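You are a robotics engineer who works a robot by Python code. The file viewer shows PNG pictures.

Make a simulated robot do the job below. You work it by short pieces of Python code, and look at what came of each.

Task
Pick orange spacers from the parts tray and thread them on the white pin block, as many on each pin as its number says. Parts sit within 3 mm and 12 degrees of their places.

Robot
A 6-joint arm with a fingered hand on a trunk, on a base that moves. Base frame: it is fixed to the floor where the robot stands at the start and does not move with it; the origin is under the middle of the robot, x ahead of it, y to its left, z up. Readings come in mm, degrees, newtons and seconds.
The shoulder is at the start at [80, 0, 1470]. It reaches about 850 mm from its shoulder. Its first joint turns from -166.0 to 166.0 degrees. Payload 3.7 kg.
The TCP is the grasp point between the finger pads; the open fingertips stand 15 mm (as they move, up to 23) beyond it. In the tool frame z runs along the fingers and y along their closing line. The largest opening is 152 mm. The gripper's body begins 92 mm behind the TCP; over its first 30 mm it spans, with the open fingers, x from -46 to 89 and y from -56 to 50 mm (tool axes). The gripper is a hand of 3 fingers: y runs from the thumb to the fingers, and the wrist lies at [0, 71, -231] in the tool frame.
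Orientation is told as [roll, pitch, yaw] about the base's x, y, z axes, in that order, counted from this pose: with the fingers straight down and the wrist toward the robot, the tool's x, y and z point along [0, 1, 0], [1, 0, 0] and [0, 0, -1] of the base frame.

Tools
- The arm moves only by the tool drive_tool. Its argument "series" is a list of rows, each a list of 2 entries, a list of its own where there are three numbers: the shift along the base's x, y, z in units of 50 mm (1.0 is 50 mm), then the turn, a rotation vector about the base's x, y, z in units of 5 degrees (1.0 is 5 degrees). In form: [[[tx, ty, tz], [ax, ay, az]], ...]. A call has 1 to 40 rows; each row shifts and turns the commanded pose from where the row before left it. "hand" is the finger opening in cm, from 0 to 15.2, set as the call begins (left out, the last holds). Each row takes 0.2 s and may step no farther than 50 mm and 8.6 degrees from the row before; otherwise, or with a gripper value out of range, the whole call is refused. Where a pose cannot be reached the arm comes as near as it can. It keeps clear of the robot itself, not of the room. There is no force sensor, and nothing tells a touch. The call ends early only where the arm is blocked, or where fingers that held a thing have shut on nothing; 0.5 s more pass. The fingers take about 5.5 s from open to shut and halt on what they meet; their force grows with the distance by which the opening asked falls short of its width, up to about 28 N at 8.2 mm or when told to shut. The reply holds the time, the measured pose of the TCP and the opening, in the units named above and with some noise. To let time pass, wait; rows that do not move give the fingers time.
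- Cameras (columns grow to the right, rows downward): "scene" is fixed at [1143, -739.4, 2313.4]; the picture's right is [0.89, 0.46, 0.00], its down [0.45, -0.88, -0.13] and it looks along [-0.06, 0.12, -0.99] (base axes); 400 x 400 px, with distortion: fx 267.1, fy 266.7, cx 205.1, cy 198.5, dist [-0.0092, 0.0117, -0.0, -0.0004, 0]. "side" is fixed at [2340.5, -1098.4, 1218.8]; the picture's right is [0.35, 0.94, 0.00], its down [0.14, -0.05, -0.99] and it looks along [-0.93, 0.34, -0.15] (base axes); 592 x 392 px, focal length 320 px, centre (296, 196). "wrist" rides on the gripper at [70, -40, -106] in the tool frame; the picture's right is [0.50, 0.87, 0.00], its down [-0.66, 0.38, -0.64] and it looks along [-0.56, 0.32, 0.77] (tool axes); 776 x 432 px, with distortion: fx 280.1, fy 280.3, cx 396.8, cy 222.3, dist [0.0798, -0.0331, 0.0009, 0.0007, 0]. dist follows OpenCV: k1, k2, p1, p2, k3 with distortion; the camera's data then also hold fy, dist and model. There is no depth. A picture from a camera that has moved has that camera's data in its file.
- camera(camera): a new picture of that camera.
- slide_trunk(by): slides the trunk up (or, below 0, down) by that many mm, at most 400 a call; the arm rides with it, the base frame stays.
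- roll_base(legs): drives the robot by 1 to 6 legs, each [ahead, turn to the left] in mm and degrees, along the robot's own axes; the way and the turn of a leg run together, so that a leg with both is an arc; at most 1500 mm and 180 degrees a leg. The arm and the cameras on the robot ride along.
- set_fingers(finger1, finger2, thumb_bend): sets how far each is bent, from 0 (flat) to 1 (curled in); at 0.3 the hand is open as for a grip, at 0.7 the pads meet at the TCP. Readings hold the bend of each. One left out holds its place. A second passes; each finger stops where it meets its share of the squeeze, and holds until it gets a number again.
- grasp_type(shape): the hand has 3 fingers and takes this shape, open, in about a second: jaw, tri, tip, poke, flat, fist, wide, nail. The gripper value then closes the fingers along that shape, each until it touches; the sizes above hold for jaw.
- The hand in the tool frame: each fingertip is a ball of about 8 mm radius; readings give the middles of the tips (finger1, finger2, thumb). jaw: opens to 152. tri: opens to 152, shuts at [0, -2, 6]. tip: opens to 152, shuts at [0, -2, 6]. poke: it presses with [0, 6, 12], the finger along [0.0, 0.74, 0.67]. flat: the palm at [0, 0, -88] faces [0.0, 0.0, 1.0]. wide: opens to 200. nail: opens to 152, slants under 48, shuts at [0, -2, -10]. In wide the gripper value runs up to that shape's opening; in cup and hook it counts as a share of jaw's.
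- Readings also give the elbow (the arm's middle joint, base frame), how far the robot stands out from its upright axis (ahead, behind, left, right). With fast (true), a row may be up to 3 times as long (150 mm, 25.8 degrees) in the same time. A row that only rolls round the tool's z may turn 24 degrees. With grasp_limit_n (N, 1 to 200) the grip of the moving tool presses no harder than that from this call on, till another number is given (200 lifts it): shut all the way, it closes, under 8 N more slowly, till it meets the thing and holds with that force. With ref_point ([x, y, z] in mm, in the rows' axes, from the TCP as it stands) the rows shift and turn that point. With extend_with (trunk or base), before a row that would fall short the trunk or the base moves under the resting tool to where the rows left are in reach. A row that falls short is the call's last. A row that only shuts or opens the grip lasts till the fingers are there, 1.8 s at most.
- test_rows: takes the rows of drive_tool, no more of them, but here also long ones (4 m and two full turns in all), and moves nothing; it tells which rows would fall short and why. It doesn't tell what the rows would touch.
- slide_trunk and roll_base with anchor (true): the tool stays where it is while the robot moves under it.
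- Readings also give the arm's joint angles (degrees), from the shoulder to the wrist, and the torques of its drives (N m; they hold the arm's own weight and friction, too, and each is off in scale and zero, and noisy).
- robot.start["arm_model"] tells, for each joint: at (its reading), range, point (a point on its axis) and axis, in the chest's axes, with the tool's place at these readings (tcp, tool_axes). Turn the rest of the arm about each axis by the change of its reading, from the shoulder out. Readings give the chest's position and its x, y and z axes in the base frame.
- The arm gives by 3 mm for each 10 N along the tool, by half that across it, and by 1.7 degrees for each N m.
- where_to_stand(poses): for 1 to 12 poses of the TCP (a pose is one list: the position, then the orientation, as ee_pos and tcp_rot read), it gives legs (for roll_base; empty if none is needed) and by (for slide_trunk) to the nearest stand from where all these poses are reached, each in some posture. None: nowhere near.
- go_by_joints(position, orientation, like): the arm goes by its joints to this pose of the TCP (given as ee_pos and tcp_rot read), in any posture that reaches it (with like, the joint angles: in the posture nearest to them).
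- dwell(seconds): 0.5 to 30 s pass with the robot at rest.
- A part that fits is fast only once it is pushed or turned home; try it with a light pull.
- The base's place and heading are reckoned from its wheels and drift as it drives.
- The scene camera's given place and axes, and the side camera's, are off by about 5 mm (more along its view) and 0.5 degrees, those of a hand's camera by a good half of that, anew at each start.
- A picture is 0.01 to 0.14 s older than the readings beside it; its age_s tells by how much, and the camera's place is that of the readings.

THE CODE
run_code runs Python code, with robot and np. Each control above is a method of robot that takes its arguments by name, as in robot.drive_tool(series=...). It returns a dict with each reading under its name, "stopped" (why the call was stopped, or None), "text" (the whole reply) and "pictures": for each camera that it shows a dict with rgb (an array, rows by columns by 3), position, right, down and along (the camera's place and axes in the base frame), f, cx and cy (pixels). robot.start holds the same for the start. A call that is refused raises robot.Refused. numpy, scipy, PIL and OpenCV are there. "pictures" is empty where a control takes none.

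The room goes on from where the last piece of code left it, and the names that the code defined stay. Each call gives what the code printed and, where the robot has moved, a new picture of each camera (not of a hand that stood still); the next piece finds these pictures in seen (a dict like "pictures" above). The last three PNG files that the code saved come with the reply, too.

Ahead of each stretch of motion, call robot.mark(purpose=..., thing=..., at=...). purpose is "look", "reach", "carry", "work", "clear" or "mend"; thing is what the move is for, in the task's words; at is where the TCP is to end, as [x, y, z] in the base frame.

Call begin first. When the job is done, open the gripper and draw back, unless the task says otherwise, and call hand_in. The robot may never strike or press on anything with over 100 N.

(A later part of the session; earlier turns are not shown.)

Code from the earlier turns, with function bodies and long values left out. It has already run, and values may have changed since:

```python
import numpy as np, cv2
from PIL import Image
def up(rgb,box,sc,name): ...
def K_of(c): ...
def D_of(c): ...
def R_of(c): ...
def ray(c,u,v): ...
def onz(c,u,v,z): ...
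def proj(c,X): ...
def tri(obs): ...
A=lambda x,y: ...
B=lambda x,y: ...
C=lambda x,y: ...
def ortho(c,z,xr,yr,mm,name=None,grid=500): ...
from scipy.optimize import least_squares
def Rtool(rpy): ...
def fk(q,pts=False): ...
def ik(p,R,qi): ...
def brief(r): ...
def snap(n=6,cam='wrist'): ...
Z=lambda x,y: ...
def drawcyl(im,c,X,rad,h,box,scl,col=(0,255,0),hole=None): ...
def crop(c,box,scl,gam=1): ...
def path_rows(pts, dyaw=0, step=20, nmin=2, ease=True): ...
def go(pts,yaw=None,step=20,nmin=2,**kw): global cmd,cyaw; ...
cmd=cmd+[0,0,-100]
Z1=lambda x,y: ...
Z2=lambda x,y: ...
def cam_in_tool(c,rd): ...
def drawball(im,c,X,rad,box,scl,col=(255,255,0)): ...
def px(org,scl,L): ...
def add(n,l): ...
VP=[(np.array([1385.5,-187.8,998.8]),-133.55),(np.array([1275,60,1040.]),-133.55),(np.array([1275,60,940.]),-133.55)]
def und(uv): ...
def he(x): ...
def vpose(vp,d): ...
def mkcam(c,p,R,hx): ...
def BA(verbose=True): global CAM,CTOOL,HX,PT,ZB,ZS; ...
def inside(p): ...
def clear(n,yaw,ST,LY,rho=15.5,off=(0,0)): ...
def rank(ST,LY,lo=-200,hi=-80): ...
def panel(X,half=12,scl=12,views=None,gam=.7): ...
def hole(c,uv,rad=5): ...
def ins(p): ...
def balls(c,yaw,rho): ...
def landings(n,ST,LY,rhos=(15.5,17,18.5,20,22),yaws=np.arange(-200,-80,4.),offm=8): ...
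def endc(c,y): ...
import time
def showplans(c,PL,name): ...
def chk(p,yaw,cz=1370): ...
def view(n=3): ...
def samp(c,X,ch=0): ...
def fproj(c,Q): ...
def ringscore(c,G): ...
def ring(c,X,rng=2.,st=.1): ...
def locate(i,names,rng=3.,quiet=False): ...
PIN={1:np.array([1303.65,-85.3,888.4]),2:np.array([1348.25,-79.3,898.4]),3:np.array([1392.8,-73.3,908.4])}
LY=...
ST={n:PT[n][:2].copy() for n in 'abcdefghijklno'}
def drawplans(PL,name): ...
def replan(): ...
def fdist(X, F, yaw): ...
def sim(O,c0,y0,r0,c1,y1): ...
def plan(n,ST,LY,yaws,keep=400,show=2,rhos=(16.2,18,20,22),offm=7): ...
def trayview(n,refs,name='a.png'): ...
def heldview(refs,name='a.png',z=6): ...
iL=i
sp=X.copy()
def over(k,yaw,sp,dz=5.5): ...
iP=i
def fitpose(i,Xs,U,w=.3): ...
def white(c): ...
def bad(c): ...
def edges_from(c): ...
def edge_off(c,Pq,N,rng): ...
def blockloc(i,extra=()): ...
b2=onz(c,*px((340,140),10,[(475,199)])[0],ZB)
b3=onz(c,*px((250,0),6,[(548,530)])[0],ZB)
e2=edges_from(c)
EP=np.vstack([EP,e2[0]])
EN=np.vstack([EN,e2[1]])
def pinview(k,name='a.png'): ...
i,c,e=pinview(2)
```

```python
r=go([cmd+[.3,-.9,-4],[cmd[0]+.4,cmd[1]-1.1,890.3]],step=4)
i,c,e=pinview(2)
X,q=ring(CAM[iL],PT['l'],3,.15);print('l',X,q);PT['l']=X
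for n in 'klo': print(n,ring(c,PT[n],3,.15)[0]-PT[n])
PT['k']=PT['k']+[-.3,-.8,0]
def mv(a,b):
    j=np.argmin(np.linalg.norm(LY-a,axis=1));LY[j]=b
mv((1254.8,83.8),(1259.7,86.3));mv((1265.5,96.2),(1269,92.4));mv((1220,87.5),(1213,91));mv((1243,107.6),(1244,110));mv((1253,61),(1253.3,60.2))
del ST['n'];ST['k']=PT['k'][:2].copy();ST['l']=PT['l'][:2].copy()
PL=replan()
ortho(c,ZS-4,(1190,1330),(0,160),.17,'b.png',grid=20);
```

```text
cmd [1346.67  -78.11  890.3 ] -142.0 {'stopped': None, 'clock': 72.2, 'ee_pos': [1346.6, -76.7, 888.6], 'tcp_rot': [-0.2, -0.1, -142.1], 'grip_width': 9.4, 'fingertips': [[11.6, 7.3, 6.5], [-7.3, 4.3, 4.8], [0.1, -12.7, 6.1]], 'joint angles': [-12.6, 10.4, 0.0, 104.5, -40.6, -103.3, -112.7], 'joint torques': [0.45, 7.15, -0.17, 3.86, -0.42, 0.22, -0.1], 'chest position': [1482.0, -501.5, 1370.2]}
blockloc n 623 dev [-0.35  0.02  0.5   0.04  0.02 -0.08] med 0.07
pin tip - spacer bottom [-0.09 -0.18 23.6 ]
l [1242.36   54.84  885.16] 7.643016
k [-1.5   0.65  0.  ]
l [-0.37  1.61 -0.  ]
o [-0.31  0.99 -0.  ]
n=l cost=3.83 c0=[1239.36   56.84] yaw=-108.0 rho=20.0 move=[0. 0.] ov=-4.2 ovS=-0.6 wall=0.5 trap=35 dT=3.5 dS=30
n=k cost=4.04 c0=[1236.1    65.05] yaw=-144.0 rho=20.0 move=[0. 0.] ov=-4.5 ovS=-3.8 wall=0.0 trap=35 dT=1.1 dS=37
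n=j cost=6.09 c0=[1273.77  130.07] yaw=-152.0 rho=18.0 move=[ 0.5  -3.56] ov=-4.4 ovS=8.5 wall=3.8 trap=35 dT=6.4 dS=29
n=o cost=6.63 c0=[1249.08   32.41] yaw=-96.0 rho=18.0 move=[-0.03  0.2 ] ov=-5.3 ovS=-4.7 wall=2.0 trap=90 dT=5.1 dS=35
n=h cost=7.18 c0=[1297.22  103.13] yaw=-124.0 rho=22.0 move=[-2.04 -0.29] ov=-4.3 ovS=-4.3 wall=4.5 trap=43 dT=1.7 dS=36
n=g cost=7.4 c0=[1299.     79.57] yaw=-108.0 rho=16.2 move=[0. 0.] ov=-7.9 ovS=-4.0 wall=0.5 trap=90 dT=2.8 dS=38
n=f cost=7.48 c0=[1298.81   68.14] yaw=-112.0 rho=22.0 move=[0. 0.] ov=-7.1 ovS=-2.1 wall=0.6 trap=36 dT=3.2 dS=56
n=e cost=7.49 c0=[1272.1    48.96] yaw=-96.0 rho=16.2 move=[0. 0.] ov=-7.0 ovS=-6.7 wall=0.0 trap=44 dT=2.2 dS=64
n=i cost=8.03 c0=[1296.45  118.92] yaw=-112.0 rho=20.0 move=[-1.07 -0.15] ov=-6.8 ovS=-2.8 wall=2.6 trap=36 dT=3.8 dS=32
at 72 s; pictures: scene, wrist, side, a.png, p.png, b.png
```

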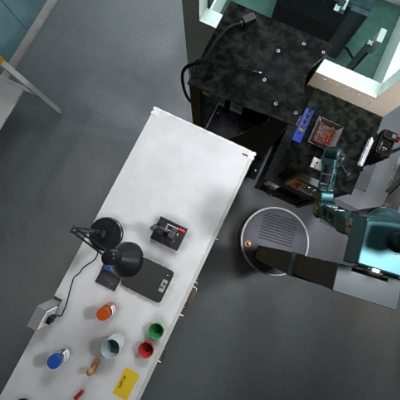

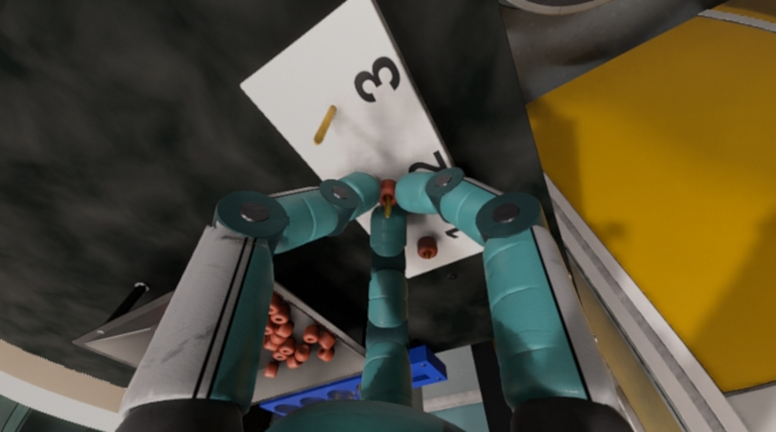

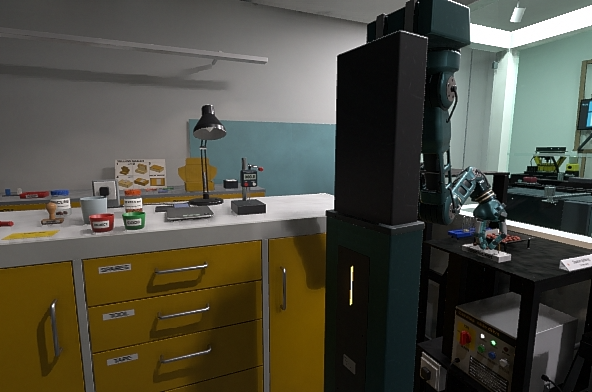

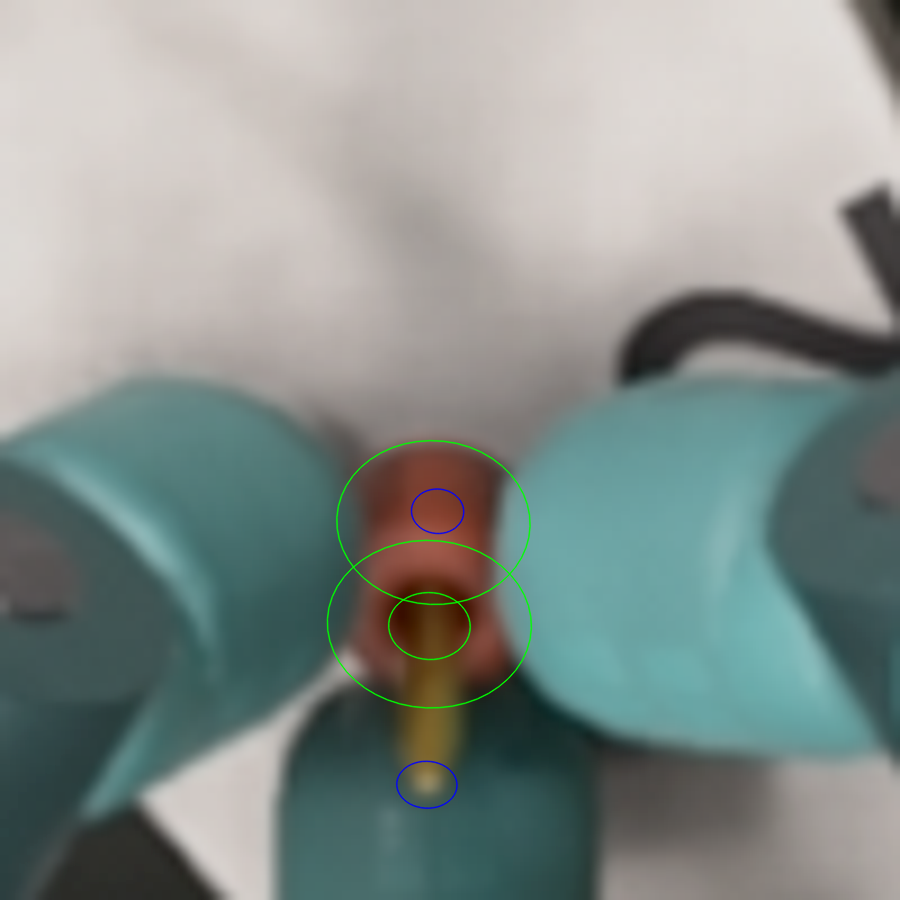

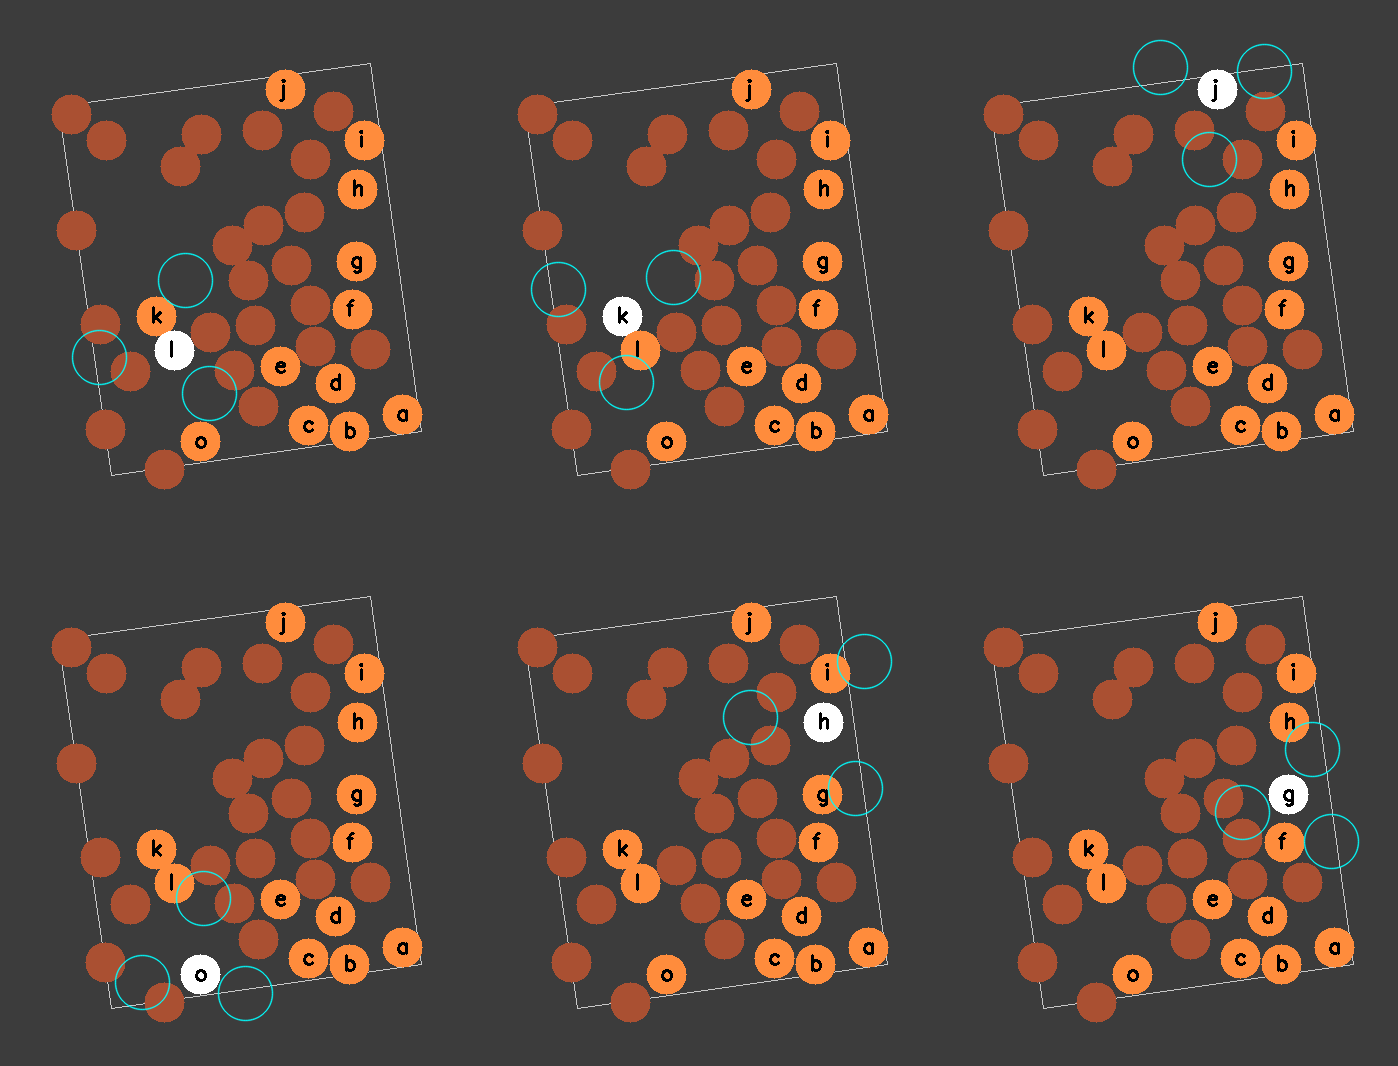

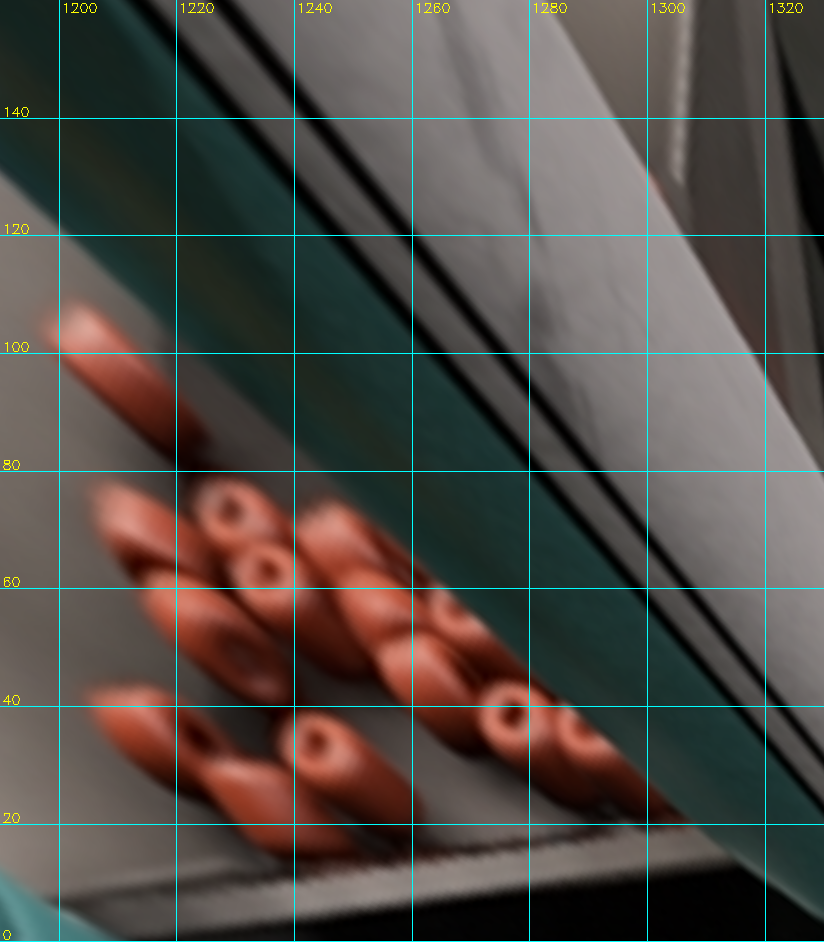

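```python
PT['k']=np.array([1236.1,64.7,ZS]);ST['k']=PT['k'][:2].copy()
pl=plan('l',ST,LY,np.arange(-124,-91,2.),show=4)
for p in pl: print(' '.join('%s=%s'%kv for kv in p.items()))
p=pl[0];op=round(2*(p['rho']-8.5)/10,1)
robot.mark(purpose='clear',thing='orange spacer on pin 2',at=[1346.7,-78,925])
r=go([cmd],nmin=1,hand=op)
r=go([cmd+[0,0,32]],step=11)
robot.mark(purpose='reach',thing='orange spacer in the parts tray',at=[*p['c0'].round(1),890.5])
r=go([[1335,-55,928],[p['c0'][0]+11,p['c0'][1]-13,921],[*p['c0'],905]],yaw=p['yaw'],step=20)
i,c,X=trayview('l','abcdefghij')
ortho(c,ZS-4,(1190,1330),(0,160),.17,'b.png',grid=20);
```

```text
n=l cost=3.64 c0=[1237.36   56.84] yaw=-106.0 rho=20.0 move=[0. 0.] ov=-3.2 ovS=-1.1 wall=1.6 trap=36 dT=5.0 dS=28
n=l cost=3.69 c0=[1239.36   56.84] yaw=-108.0 rho=20.0 move=[0. 0.] ov=-4.2 ovS=-0.6 wall=0.5 trap=36 dT=3.5 dS=30
n=l cost=3.8 c0=[1238.36   55.84] yaw=-112.0 rho=18.0 move=[0. 0.] ov=-4.8 ovS=-2.4 wall=0.1 trap=39 dT=4.0 dS=28
n=l cost=3.86 c0=[1240.36   55.84] yaw=-112.0 rho=20.0 move=[0. 0.] ov=-4.8 ovS=-2.4 wall=0.1 trap=44 dT=2.1 dS=30
cmd [1346.67  -78.11  890.3 ] -142.0 {'stopped': None, 'clock': 73.3, 'ee_pos': [1346.7, -76.9, 888.7], 'tcp_rot': [-0.2, -0.1, -142.1], 'grip_width': 22.6, 'fingertips': [[17.7, 10.5, 6.5], [-15.9, 9.6, 5.7], [-0.4, -19.7, 5.4]], 'joint angles': [-12.6, 10.4, 0.0, 104.5, -40.7, -103.3, -112.7], 'joint torques': [0.31, 7.62, -0.34, 3.77, -0.4, 0.24, -0.07], 'chest position': [1482.0, -501.5, 1370.2]}
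cmd [1346.67  -78.11  922.3 ] -142.0 {'stopped': None, 'clock': 74.4, 'ee_pos': [1345.0, -79.6, 922.6], 'tcp_rot': [-0.2, -0.1, -142.1], 'grip_width': 22.4, 'fingertips': [[17.7, 10.5, 6.5], [-17.2, 9.5, 5.8], [-0.4, -19.7, 5.4]], 'joint angles': [-12.7, 12.3, 0.0, 109.4, -42.0, -108.5, -117.3], 'joint torques': [0.21, 8.14, -0.34, 3.9, -0.47, 0.22, -0.08], 'chest position': [1482.1, -501.4, 1370.2]}
cmd [1237.36   56.84  905.  ] -106.0 {'stopped': None, 'clock': 76.9, 'ee_pos': [1237.5, 56.5, 903.6], 'tcp_rot': [0.0, -0.1, -106.4], 'grip_width': 22.5, 'fingertips': [[17.7, 10.5, 6.5], [-17.2, 9.5, 5.8], [-0.4, -19.7, 5.4]], 'joint angles': [-13.8, 33.7, 0.0, 70.3, -28.8, -75.9, -133.3], 'joint torques': [0.15, 12.13, -0.25, 4.5, -0.38, 0.48, -0.05], 'chest position': [1482.0, -501.4, 1370.2]}
tcp [1238.11   56.93  905.41] dev [ 0.75  0.09  0.41 -0.06 -0.01 -0.25] {'a': 0.1, 'b': 0.1, 'c': 0.1, 'd': 0.1, 'e': 0.2, 'f': 0.2, 'g': 0.2, 'h': 0.2, 'j': 0.0}
l [1242.33   54.99  885.16] 7.6 in tool [ 4.58  0.66 20.26]
at 77 s; pictures: scene, wrist, side, a.png, b.png
```

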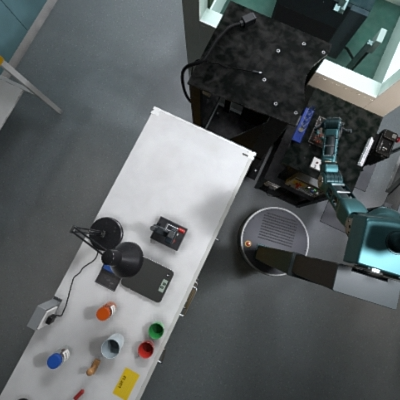

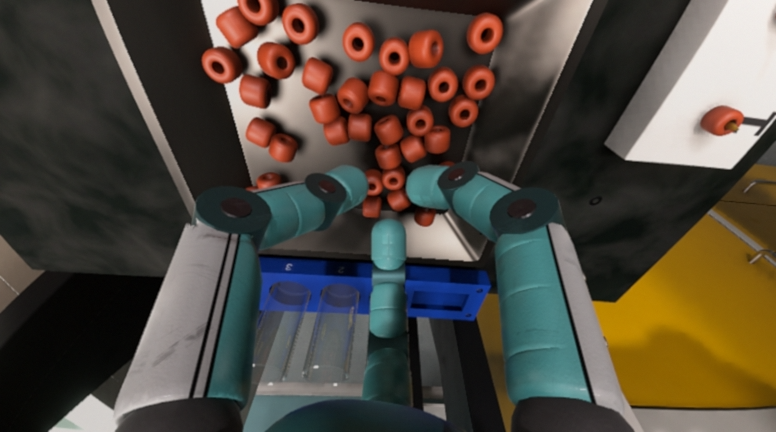

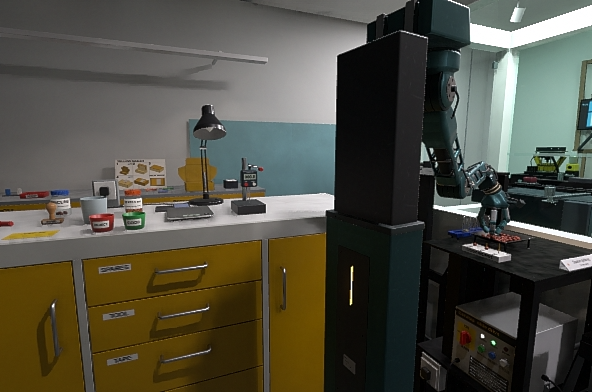

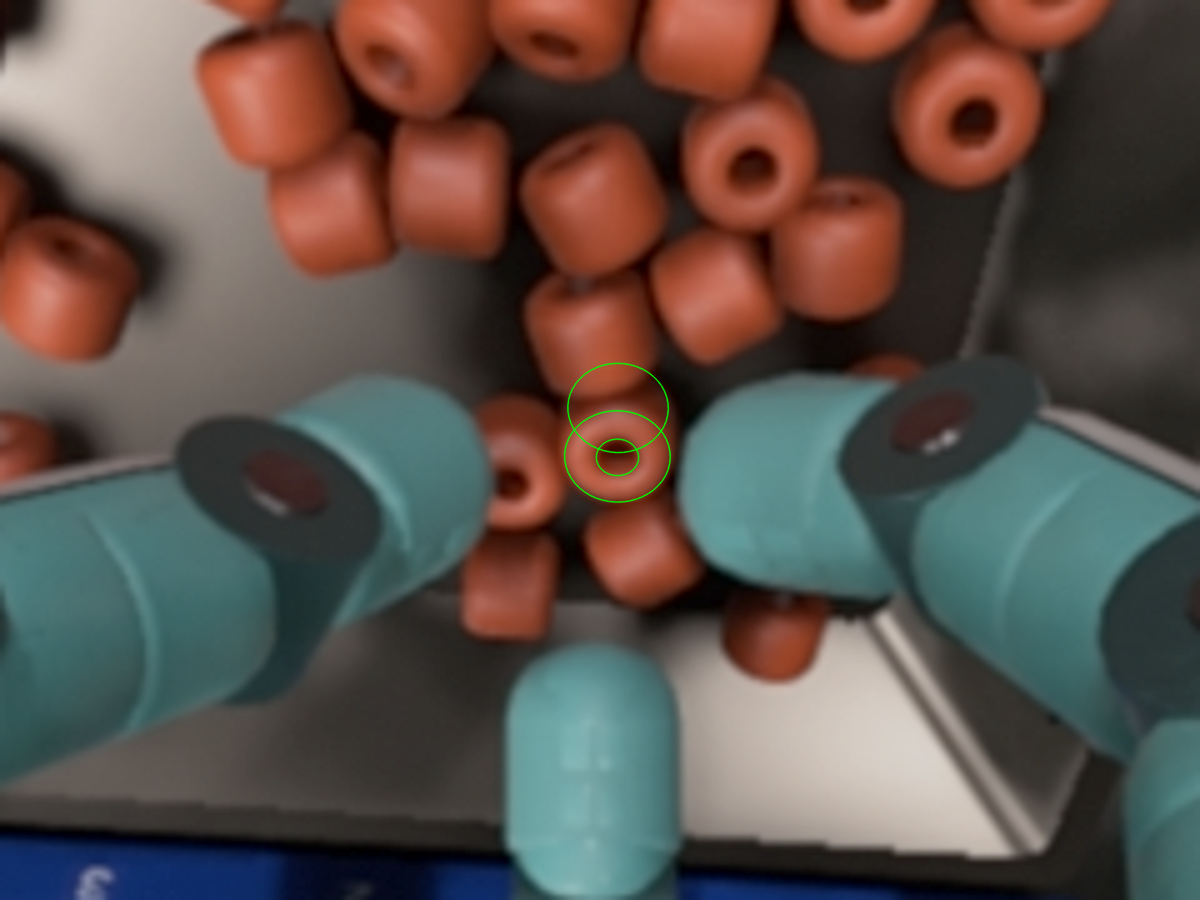

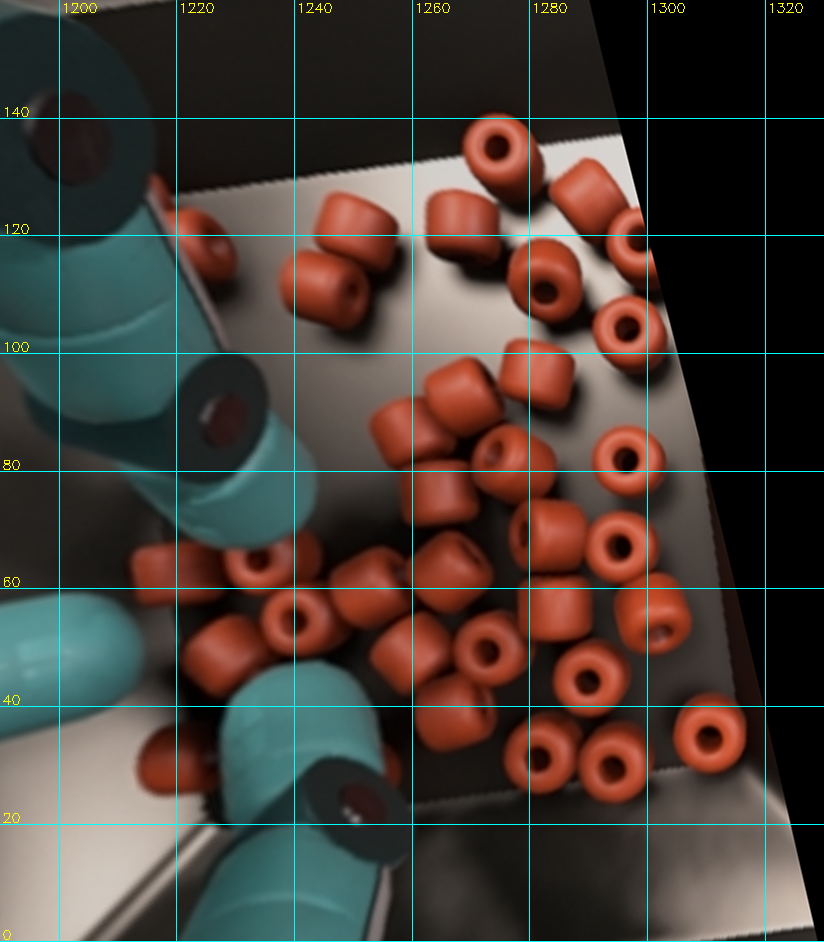

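```python
r=go([[1237.3,56.9,894],[1239.8,56.2,889.7]],yaw=-109,step=2.5)
i,c,X=trayview('l','abcdfghij')
```

```text
cmd [1239.8   56.2  889.7] -109.0 {'stopped': None, 'clock': 78.6, 'ee_pos': [1238.8, 56.1, 889.6], 'tcp_rot': [-0.2, 0.0, -109.0], 'grip_width': 22.1, 'fingertips': [[17.7, 10.5, 6.5], [-17.2, 9.5, 5.8], [-0.4, -19.7, 5.4]], 'joint angles': [-13.9, 33.6, 0.0, 67.3, -30.4, -74.4, -129.3], 'joint torques': [0.09, 11.75, -0.26, 3.34, -0.25, 0.39, -0.02], 'chest position': [1482.1, -501.7, 1370.3]}
tcp [1239.67   56.76  891.04] dev [-0.13  0.56  1.34  0.03  0.01  0.09] {'a': 0.2, 'b': 0.1, 'c': 0.2, 'd': 0.1, 'f': 0.0, 'g': 0.1, 'h': 0.1, 'i': 0.1, 'j': 0.1}
l [1242.46   54.72  885.16] 7.8 in tool [3.3  1.02 5.88]
at 79 s; pictures: scene, wrist, side, a.png
```

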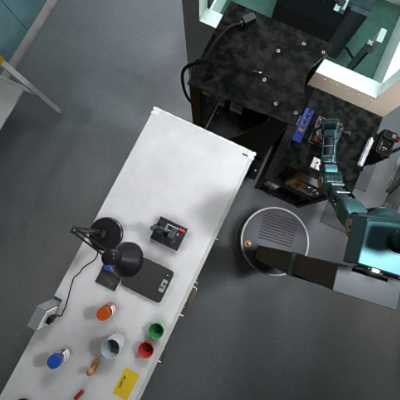

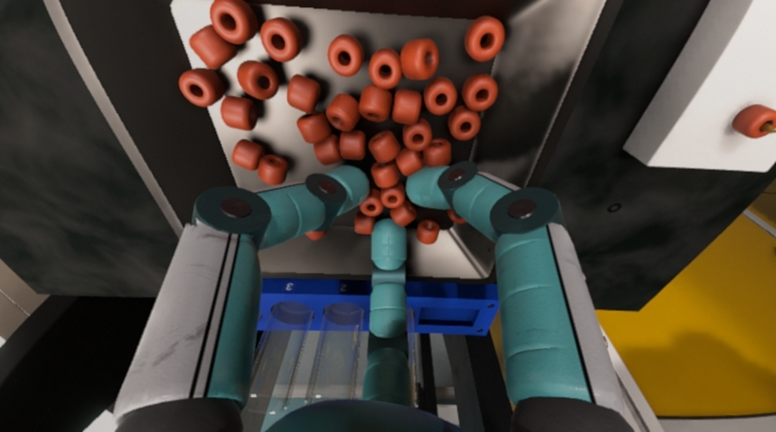

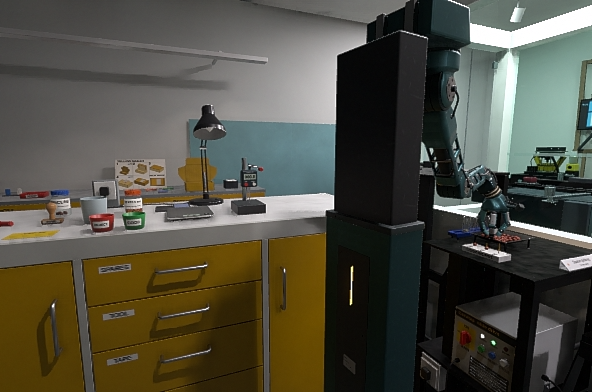

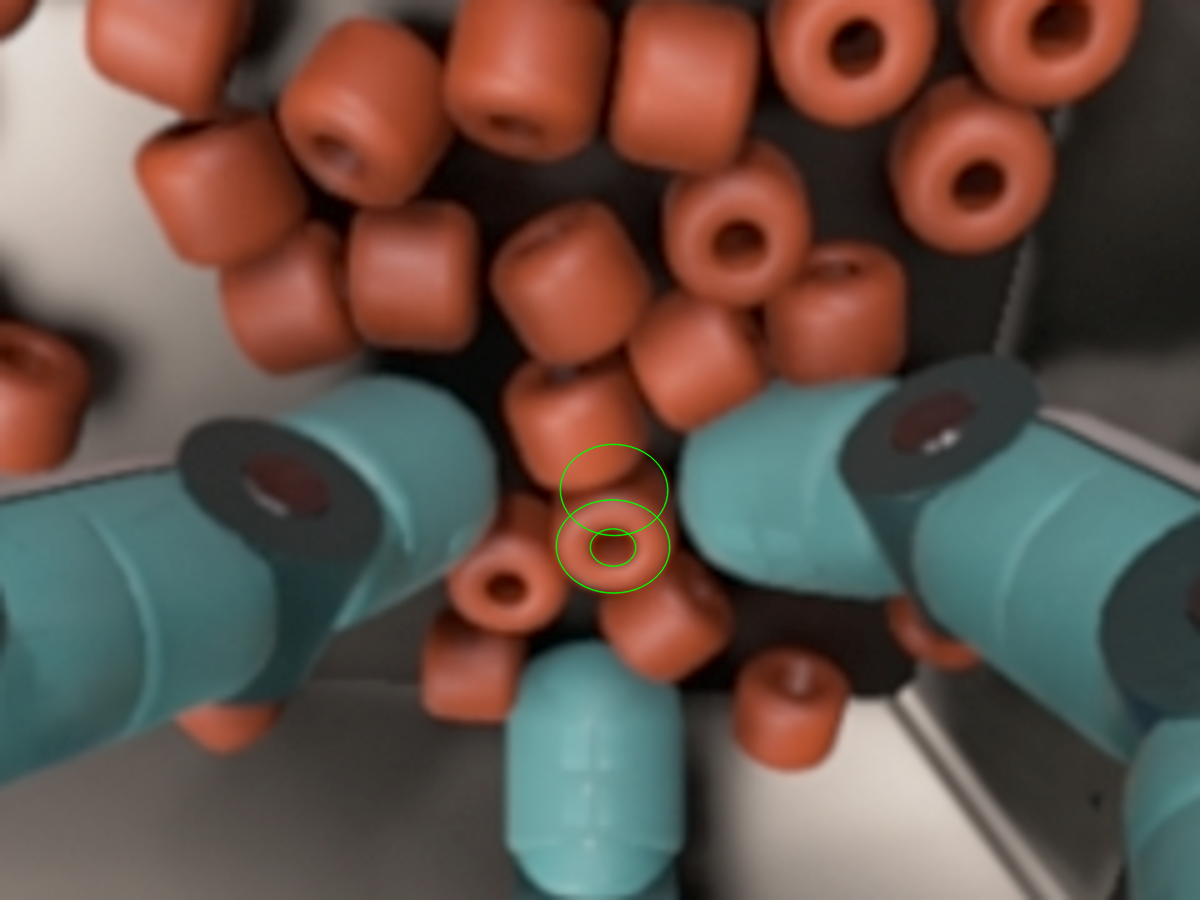

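```python
Xk,q=ring(c,PT['k'],3,.15);Xe,q2=ring(c,PT['e'],3,.15);print(Xk,q,c['Rt'].T@(Xk-c['tcp']),Xe,q2)
im=ortho(c,ZS-4.3,(1200,1300),(10,100),.09,grid=10)
for t in r['fingertips']:
    b=c['tcp']+c['Rt']@t;print(b);cv2.circle(im,(int((b[0]-1200)/.09),int((100-b[1])/.09)),int(8.3/.09),(255,255,0),2)
Image.fromarray(im).save('b.png')
```

```text
[1235.45   64.12  885.16] 8.248224 [-6.37 -5.59  5.89] [1274.42   49.93  885.25] 8.206666
[1252.99   41.08  884.53]
[1220.31   53.36  885.24]
[1245.69   75.52  885.65]
at 79 s; pictures: b.png
```

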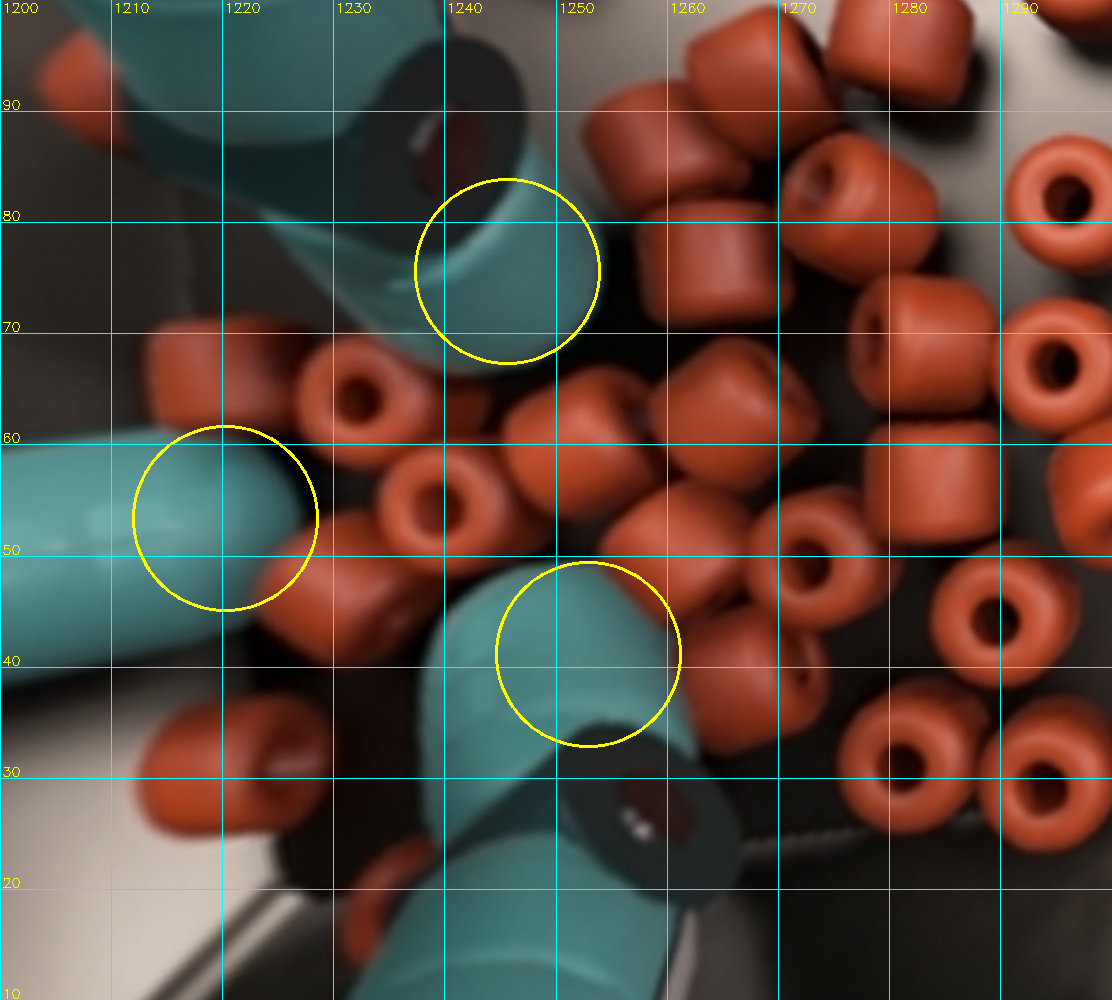

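```python
KB=np.array([1.4,1.4,1.2]);RC=12.6
def push(X,c0,y0,r0,c1,y1,r1,n=16,drag=0.,rfast=2.5,Re=None):
    X=X.copy();eye=np.eye(X.shape[1])*99;Fp=balls(c0,y0,r0)
    for t in np.linspace(0,1,n+1)[1:]:
        y=y0+(y1-y0)*t;F=balls(c0+(c1-c0)*t,y,r0+(r1-r0)*min(1,t*rfast));dF=F-Fp;Fp=F;R_=RC if Re is None else Re+(RC-Re)*t
        for it in range(3):
            d,Lf=fdist(X,F,y);N=d/Lf[...,None];pen=np.maximum(0,R_-Lf)
            X+=(N*pen[...,None]).sum(2)
            if drag and it==0: X+=(drag*(dF[:,None]-(dF[:,None]*N).sum(-1,keepdims=True)*N)*(pen>.02)[...,None]).sum(2)
            d=X[:,:,None]-X[:,None];L=np.linalg.norm(d,axis=-1)+eye
            X+=(d/L[...,None]*np.maximum(0,11.5-L)[...,None]*.5).sum(2)
    return X
mv((1229,48.6),(1231,47.2));mv((1220.3,62.8),(1221,65.5));mv((1260.3,49),(1261.3,50.3))
PT['k']=Xk;PT['e']=Xe;PT['l']=X
for n in 'kel': ST[n]=PT[n][:2].copy()
def closeplan(n,c0,y0,r0,show=8,dys=np.arange(-30,31,6.)):
    nm=[n]+['L']*len(LY)+[k for k in ST if k!=n];O=np.vstack([ST[n]]+[LY]+[v for k,v in ST.items() if k!=n]);m=np.linalg.norm(O-ST[n],axis=1)<45;O=O[m];nm=np.array(nm)[m]
    g=np.array(np.meshgrid(np.arange(-6,7,1.5),np.arange(-6,7,1.5),dys)).reshape(3,-1).T;Bn=len(g);one=np.ones(Bn);res=[]
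    for dr in(0,.35):
        X=push(np.repeat(O[None],Bn,0),np.repeat(np.array(c0)[None],Bn,0),y0*one,r0*one,ST[n]+g[:,:2],y0+g[:,2],14.8*one,drag=dr)
        res.append((np.linalg.norm(X[:,1:]-X[:,:1],axis=-1).min(1),np.linalg.norm(X-O,axis=-1),np.linalg.norm(X[:,0]-ST[n]-g[:,:2],axis=1)))
    gap=(res[0][0]+res[1][0])/2;disp=res[0][1];off=res[0][2];st=(nm!='L');st[0]=False
    wl=np.maximum(0,1.5-ins(balls(ST[n]+g[:,:2],y0+g[:,2],14.8*one)).min(1))
    cost=np.maximum(0,13.3-gap)*3+.01*disp.sum(1)+.06*disp[:,st].sum(1)+.01*abs(g[:,2])+.15*off+wl
    for j in np.argsort(cost)[:show]: print(g[j],'cost %.2f gap %.1f/%.1f off %.1f tot %.0f'%(cost[j],res[0][0][j],res[1][0][j],off[j],disp[j].sum()),{str(a):round(float(b),1) for a,b in zip(nm,disp[j]) if a!='L' and b>.3})
closeplan('l',c['tcp'][:2],-109,19.8)
```

```text
[ 6. -6. 24.] cost 2.29 gap 13.4/13.3 off 7.9 tot 56 {'l': 2.7, 'e': 3.5, 'k': 1.7}
[ 4.5 -4.5 30. ] cost 3.00 gap 13.4/12.6 off 5.3 tot 57 {'l': 2.4, 'e': 2.8, 'k': 4.2}
[ 3.  6. 30.] cost 3.06 gap 11.7/14.1 off 4.9 tot 53 {'l': 3.6, 'e': 5.7, 'k': 0.3}
[ 6. -6. 30.] cost 3.11 gap 13.3/12.8 off 7.5 tot 61 {'l': 3.5, 'e': 3.0, 'k': 2.8}
[ 4.5 -6.  18. ] cost 3.25 gap 13.1/12.6 off 6.6 tot 49 {'l': 2.6, 'e': 3.8, 'k': 1.7}
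[ 1.5  6.  30. ] cost 3.37 gap 12.7/13.0 off 5.1 tot 50 {'l': 2.2, 'e': 6.0, 'k': 0.8}
[ -6.   0. -30.] cost 3.62 gap 12.5/12.7 off 5.3 tot 25 {'l': 1.6, 'e': 0.3, 'k': 1.1, 'o': 1.9}
[ 3.  3. 30.] cost 3.67 gap 11.5/13.7 off 2.3 tot 51 {'l': 2.0, 'e': 5.3, 'k': 1.8}
at 79 s; pictures: none, as the robot has not moved
```

```python
def fsim(O,c0,y0,r0,c1,y1,r1,rng,land=False,noise=.4,rfast=2.):
    """batch quasi-static discs with friction; disc 0 is the target"""
    f4=np.float32;Bn=len(c0);n=len(O);one=np.ones(Bn,f4)
    X=(O[:,0]+1j*O[:,1])[None]+noise*(rng.normal(size=(Bn,n))+1j*rng.normal(size=(Bn,n)))*.6
    org=X[0,0];X=(X-org).astype(np.complex64);X0=X.copy()
    off=noise*(rng.normal(size=Bn)+1j*rng.normal(size=Bn));C0=c0@[1,1j]-org+off;C1=c1@[1,1j]-org+off*1.5
    I,J=np.triu_indices(n,1);m=np.linalg.norm(O[I]-O[J],axis=1)<19;I,J=I[m],J[m]
    near=np.nonzero(np.linalg.norm(O-O[0],axis=1)<36)[0];Kd=np.repeat(near,3);Kf=np.tile(np.arange(3),len(near))
    SI=np.eye(n,dtype=f4)[I];SJ=np.eye(n,dtype=f4)[J];SK=np.eye(n,dtype=f4)[Kd];SD=(SI-SJ).astype(np.complex64);SS=SI+SJ;SKc=SK.astype(np.complex64)
    mus=rng.uniform(.25,.55,(Bn,1)).astype(f4);mup=rng.uniform(.7,1.3,(Bn,1)).astype(f4);rc=rng.uniform(12.2,13,(Bn,1));w=rng.uniform(1.5,4,(Bn,1)).astype(f4)
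    ang=np.array([60,-60,180]);rho=np.repeat(r0[:,None],3,1).astype(float);N0,N1,N2=(6 if land else 1),20,16
    Fp=C0[:,None]+rho*np.exp(1j*np.radians(y0[:,None]+ang));stuck=np.zeros((Bn,3),bool)
    for s_ in range(N0+N1+N2):
        t=np.clip((s_+1-N0)/N1,0,1);R_=rc-(5*(1-(s_+1)/N0) if s_<N0 else 0)
        if N0<=s_<N0+N1: rho=np.where(stuck,rho,np.maximum(r1[:,None],rho-(r0-r1)[:,None]*rfast/N1))
        elif s_>=N0+N1: rho=np.where(stuck,rho,np.maximum(8,rho-.45))
        er=np.exp(1j*np.radians((y0+(y1-y0)*t)[:,None]+ang));F=(C0+(C1-C0)*t)[:,None]+rho*er;dF=(F-Fp)[:,Kf];Fp=F
        d=X[:,Kd]-F[:,Kf];e=er[:,Kf];d=d-np.maximum(0,(d*e.conj()).real)*(1-1/KB[Kf])*e;Lf=abs(d);nf=(d/Lf).astype(np.complex64);pf=(R_-Lf).astype(f4);tf=(dF*nf.conj()).imag.astype(f4);nfc=nf.conj()
        d=X[:,I]-X[:,J];L=abs(d);nn=d/L;pp=11.5-L;nnc=nn.conj()
        v=np.zeros((Bn,n),np.complex64);om=np.zeros((Bn,n),f4);ln=np.zeros_like(pp);lt=ln.copy();fn=np.zeros_like(pf);ft=fn.copy()
        for it in range(10):
            u=v[:,Kd]*nfc;a=np.maximum(0,fn+.7*(pf-u.real));b=np.clip(ft-.7*(u.imag-om[:,Kd]-tf)/(1+w),-mup*a,mup*a)
            v+=((a-fn+1j*(b-ft))*nf)@SKc;om-=w*((b-ft)@SK);fn,ft=a,b
            u=(v[:,I]-v[:,J])*nnc;a=np.maximum(0,ln+.35*(pp-u.real));b=np.clip(lt-.6*(u.imag-om[:,I]-om[:,J])/(2+2*w),-mus*a,mus*a)
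            v+=((a-ln+1j*(b-lt))*nn)@SD;om-=w*((b-lt)@SS);ln,lt=a,b
        X=X+v;res=(pf-(v[:,Kd]*nfc).real).reshape(Bn,-1,3);stuck=res.max(1)>.45
    ok=(res[:,0].min(1)>.1)&(res[:,1:].max((1,2))<.25)
    return ok,abs(X-X0)
def closeplan(n,c0,y0,r0,show=8,keepers='',dys=np.arange(-48,43,6.)):
    nm=[n]+['L']*len(LY)+[k for k in ST if k!=n];O=np.vstack([ST[n]]+[LY]+[v for k,v in ST.items() if k!=n]);m=np.linalg.norm(O-ST[n],axis=1)<40;O=O[m];nm=np.array(nm)[m]
    g=np.array(np.meshgrid(np.arange(-6,7,2.),np.arange(-6,7,2.),dys)).reshape(3,-1).T;rng=np.random.default_rng(0);kp=np.array([a in keepers for a in nm])
    for rep,keep in((3,120),(20,30),(60,show)):
        G=np.repeat(g,rep,0);one=np.ones(len(G))
        ok,disp=fsim(O,np.array(c0)*one[:,None],y0*one,r0*one,ST[n]+G[:,:2],y0+G[:,2],14.8*one,rng)
        pr=ok.reshape(-1,rep).mean(1);dp=disp.reshape(len(g),rep,-1).mean(1)
        cost=1-pr+.001*dp.sum(1)+.015*dp[:,kp].sum(1)+.001*abs(g[:,2]);j=np.argsort(cost)[:keep];g,pr,dp=g[j],pr[j],dp[j]
    for a,b,d in zip(g,pr,dp): print(a,'p=%.2f tot %.0f'%(b,d.sum()),{str(x):round(float(y),1) for x,y in zip(nm,d) if x!='L' and y>.3})
t0=time.time();closeplan('l',c['tcp'][:2],-109,19.8,keepers='oe',show=14);print(time.time()-t0)
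```

```text
[-2.  2.  0.] p=1.00 tot 17 {'l': 3.3, 'k': 4.4}
[-2.  0.  0.] p=1.00 tot 17 {'l': 2.3, 'k': 3.8}
[-4.  2.  0.] p=1.00 tot 19 {'l': 4.9, 'k': 6.1}
[-4.  0.  0.] p=1.00 tot 20 {'l': 4.4, 'k': 5.9}
[-4.  4.  0.] p=1.00 tot 22 {'l': 5.9, 'k': 7.0}
[-2.  4.  0.] p=1.00 tot 22 {'l': 4.7, 'k': 5.5}
[-6.  2.  0.] p=1.00 tot 24 {'l': 6.7, 'k': 7.9}
[-2.  2. -6.] p=1.00 tot 18 {'l': 3.2, 'k': 4.2}
[-4.  2. -6.] p=1.00 tot 18 {'l': 4.7, 'k': 5.4}
[-6.  4.  0.] p=1.00 tot 25 {'l': 7.6, 'k': 8.8}
[-2.  4. -6.] p=1.00 tot 20 {'l': 4.8, 'k': 5.8}
[-2.  0.  6.] p=1.00 tot 20 {'l': 2.2, 'k': 4.5}
[-4.  4. -6.] p=1.00 tot 21 {'l': 6.1, 'k': 7.0}
[-2.  2.  6.] p=1.00 tot 21 {'l': 3.2, 'k': 4.8}
3.66744065284729
at 79 s; pictures: none, as the robot has not moved
```

```python
def fsim(O,c0,y0,r0,c1,y1,r1,rng,land=False,noise=.4,rfast=2.):
    f4=np.float32;Bn=len(c0);n=len(O)
    X=(O[:,0]+1j*O[:,1])[None]+noise*(rng.normal(size=(Bn,n))+1j*rng.normal(size=(Bn,n)))*.6
    org=O[0]@[1,1j];X=(X-org).astype(np.complex64);X0=X.copy()
    off=noise*(rng.normal(size=Bn)+1j*rng.normal(size=Bn));C0=c0@[1,1j]-org+off;C1=c1@[1,1j]-org+off*1.5
    I,J=np.triu_indices(n,1);m=np.linalg.norm(O[I]-O[J],axis=1)<19;I,J=I[m],J[m]
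    near=np.nonzero(np.linalg.norm(O-O[0],axis=1)<36)[0];Kd=np.repeat(near,3);Kf=np.tile(np.arange(3),len(near))
    SI=np.eye(n,dtype=f4)[I];SJ=np.eye(n,dtype=f4)[J];SK=np.eye(n,dtype=f4)[Kd];SD=(SI-SJ).astype(np.complex64);SS=SI+SJ;SKc=SK.astype(np.complex64)
    mus=rng.uniform(.25,.55,(Bn,1)).astype(f4);mup=rng.uniform(.7,1.3,(Bn,1)).astype(f4);rc=rng.uniform(12.2,12.9,(Bn,1));w=rng.uniform(1,2,(Bn,1)).astype(f4)
    ang=np.array([60,-60,180]);rho=np.repeat(r0[:,None],3,1).astype(float);N0,N1,N2=(6 if land else 2),20,16
    Fp=C0[:,None]+rho*np.exp(1j*np.radians(y0[:,None]+ang));stuck=np.zeros((Bn,3),bool);jam=np.zeros(Bn);done=np.zeros(Bn,bool)
    for s_ in range(N0+N1+N2):
        t=np.clip((s_+1-N0)/N1,0,1);R_=rc-(5*(1-(s_+1)/N0) if land and s_<N0 else 0)
        if N0<=s_<N0+N1: rho=np.where(stuck,rho,np.maximum(r1[:,None],rho-(r0-r1)[:,None]*rfast/N1))
        elif s_>=N0+N1: rho=np.where(stuck,rho,np.maximum(8,rho-.4))
        er=np.exp(1j*np.radians((y0+(y1-y0)*t)[:,None]+ang));F=(C0+(C1-C0)*t)[:,None]+rho*er;dF=(F-Fp)[:,Kf];Fp=F
        d=X[:,Kd]-F[:,Kf];e=er[:,Kf];d=d-np.maximum(0,(d*e.conj()).real)*(1-1/KB[Kf])*e;Lf=abs(d);nf=(d/Lf).astype(np.complex64);pf=(R_-Lf).astype(f4);tf=(dF*nf.conj()).imag.astype(f4);nfc=nf.conj()
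        d=X[:,I]-X[:,J];L=abs(d);nn=d/L;pp=11.5-L;nnc=nn.conj()
        v=np.zeros((Bn,n),np.complex64);om=np.zeros((Bn,n),f4);ln=np.zeros_like(pp);lt=ln.copy();fn=np.zeros_like(pf);ft=fn.copy()
        for it in range(14):
            u=v[:,Kd]*nfc;a=np.maximum(0,fn+.6*(pf-u.real));v+=((a-fn)*nf)@SKc;fn=a
            u=(v[:,I]-v[:,J])*nnc;a=np.maximum(0,ln+.35*(pp-u.real));v+=((a-ln)*nn)@SD;ln=a
            for _ in range(2):
                b=np.clip(ft-((v[:,Kd]*nfc).imag-om[:,Kd]-tf)/(1+w)*.8,-mup*fn,mup*fn);v+=(1j*(b-ft)*nf)@SKc;om-=w*((b-ft)@SK);ft=b
                b=np.clip(lt-.8*(((v[:,I]-v[:,J])*nnc).imag-om[:,I]-om[:,J])/(2+2*w),-mus*ln,mus*ln);v+=(1j*(b-lt)*nn)@SD;om-=w*((b-lt)@SS);lt=b
        X=X+v*~done[:,None];res=(pf-(v[:,Kd]*nfc).real).reshape(Bn,-1,3);stuck=res.max(1)>.35
        jam+=np.where(done,0,np.maximum(0,res[:,1:].max((1,2))-.08));done|=res[:,0].min(1)>.05
    return jam+np.where(done,0,5),abs(X-X0)
def closeplan(n,c0,y0,r0,show=8,keepers='',dys=np.arange(-48,43,6.),extra=[]):
    nm=[n]+['L']*len(LY)+[k for k in ST if k!=n];O=np.vstack([ST[n]]+[LY]+[v for k,v in ST.items() if k!=n]);m=np.linalg.norm(O-ST[n],axis=1)<40;O=O[m];nm=np.array(nm)[m]
    g=np.array(np.meshgrid(np.arange(-8,9,2.),np.arange(-8,9,2.),dys,[14.8,16.5])).reshape(4,-1).T;rng=np.random.default_rng(0);kp=np.array([a in keepers for a in nm])
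    for rep,keep in((3,150),(20,30),(60,show+len(extra))):
        if rep==60 and extra: g=np.vstack([g[:show],extra])
        G=np.repeat(g,rep,0);one=np.ones(len(G))
        jam,disp=fsim(O,np.array(c0)*one[:,None],y0*one,r0*one,ST[n]+G[:,:2],y0+G[:,2],G[:,3],rng)
        pr=jam.reshape(-1,rep).mean(1);dp=disp.reshape(len(g),rep,-1).mean(1)
        cost=pr+.002*dp.sum(1)+.03*dp[:,kp].sum(1)+.002*abs(g[:,2]);j=np.argsort(cost)[:keep];g,pr,dp=g[j],pr[j],dp[j]
    for a,b,d in zip(g,pr,dp): print(a,'jam=%.2f tot %.0f'%(b,d.sum()),{str(x):round(float(y),1) for x,y in zip(nm,d) if x!='L' and y>.3})
t0=time.time();closeplan('l',c['tcp'][:2],-109,19.8,keepers='oe',show=14,extra=[[-2.8,2,0,14.8],[0,0,0,14.8],[-1,0,-12,14.8]]);print(time.time()-t0)
```

```text
[ 0.  -2.  42.  14.8] jam=0.31 tot 69 {'l': 1.5, 'e': 2.6, 'k': 11.0}
[ 0.   0.  42.  14.8] jam=0.34 tot 67 {'l': 0.5, 'e': 2.2, 'k': 9.6}
[  0.    0.  -48.   14.8] jam=0.34 tot 71 {'l': 0.6, 'e': 1.1, 'k': 9.3, 'o': 5.3}
[ 2.   0.  42.  14.8] jam=0.47 tot 71 {'l': 1.0, 'e': 2.7, 'k': 8.3}
[  2.    0.  -48.   14.8] jam=0.61 tot 76 {'l': 1.2, 'e': 1.8, 'k': 10.6, 'o': 5.3}
[ 2.   2.  42.  14.8] jam=0.91 tot 73 {'l': 2.6, 'e': 2.4, 'k': 7.0}
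[  0.    0.  -42.   14.8] jam=1.01 tot 63 {'l': 0.6, 'e': 0.8, 'k': 7.9, 'o': 5.4}
[ 0.   0.  36.  14.8] jam=1.21 tot 60 {'l': 0.7, 'e': 2.3, 'k': 8.4}
[ 2.  -2.  42.  14.8] jam=1.44 tot 71 {'l': 2.0, 'e': 3.4, 'k': 9.5}
[ 0.  -2.  36.  14.8] jam=1.54 tot 60 {'l': 1.7, 'e': 2.6, 'k': 9.8}
[ 0.  -2.  42.  16.5] jam=1.82 tot 76 {'l': 1.5, 'e': 3.4, 'k': 11.0}
[ 0.  -2.  30.  14.8] jam=2.17 tot 53 {'l': 2.0, 'e': 2.4, 'k': 8.6}
[ 0.   0.  42.  16.5] jam=2.16 tot 74 {'l': 0.6, 'e': 3.2, 'k': 9.3}
[ 0.   0.  30.  14.8] jam=2.28 tot 52 {'l': 0.8, 'e': 2.2, 'k': 6.8}
[ 0.   0.   0.  14.8] jam=8.77 tot 17 {'l': 0.9, 'e': 0.5, 'k': 1.1}
[ -1.    0.  -12.   14.8] jam=10.40 tot 22 {'l': 0.8, 'e': 0.8, 'k': 0.8, 'o': 1.8}
[-2.8  2.   0.  14.8] jam=10.61 tot 12 {'l': 2.8, 'k': 2.6}
20.967440128326416
at 79 s; pictures: none, as the robot has not moved
```

```python
print(chk([1242.5,54,890],-71))
r=go([[1242.6,53.6,890.3],[1242.7,53.5,890.3]],yaw=-71,nmin=10,hand=1.35)
i,c,X=trayview('l','abdfghij')
im=ortho(c,ZS-4.3,(1200,1300),(10,100),.1,grid=10)
for t in r['fingertips']:
    b=c['tcp']+c['Rt']@t;print(b);cv2.circle(im,(int((b[0]-1200)/.1),int((100-b[1])/.1)),int(7/.1),(255,255,0),2)
Image.fromarray(im).save('b.png')
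```

```text
(array([  -8.96,   28.61,    0.  ,   76.23,   -5.52,  -65.12, -172.  ]), np.float64(3.8300028476209))
cmd [1242.7   53.5  890.3] -71.0 {'stopped': None, 'clock': 81.4, 'ee_pos': [1241.6, 53.2, 889.1], 'tcp_rot': [-0.1, -0.1, -71.7], 'grip_width': 15.6, 'fingertips': [[12.3, 7.0, 4.8], [-11.2, 7.4, 5.3], [-0.4, -13.9, 4.8]], 'joint angles': [-9.0, 28.7, 0.0, 76.0, -5.0, -65.0, -172.3], 'joint torques': [0.47, 11.97, -0.31, 4.34, -0.01, 0.57, -0.04], 'chest position': [1482.1, -501.5, 1370.2]}
tcp [1241.14   53.77  890.84] dev [-1.56  0.27  0.54 -0.01 -0.04 -0.61] {'a': 0.1, 'b': 0.1, 'd': 0.1, 'f': 1.6, 'g': 0.2, 'h': 0.0}
l [1241.83   54.57  885.16] 5.8 in tool [ 0.91 -0.55  5.69]
[1255.02   50.99  886.05]
[1232.84   43.22  885.54]
[1236.39   66.84  886.04]
at 81 s; pictures: scene, wrist, side, a.png, b.png
```

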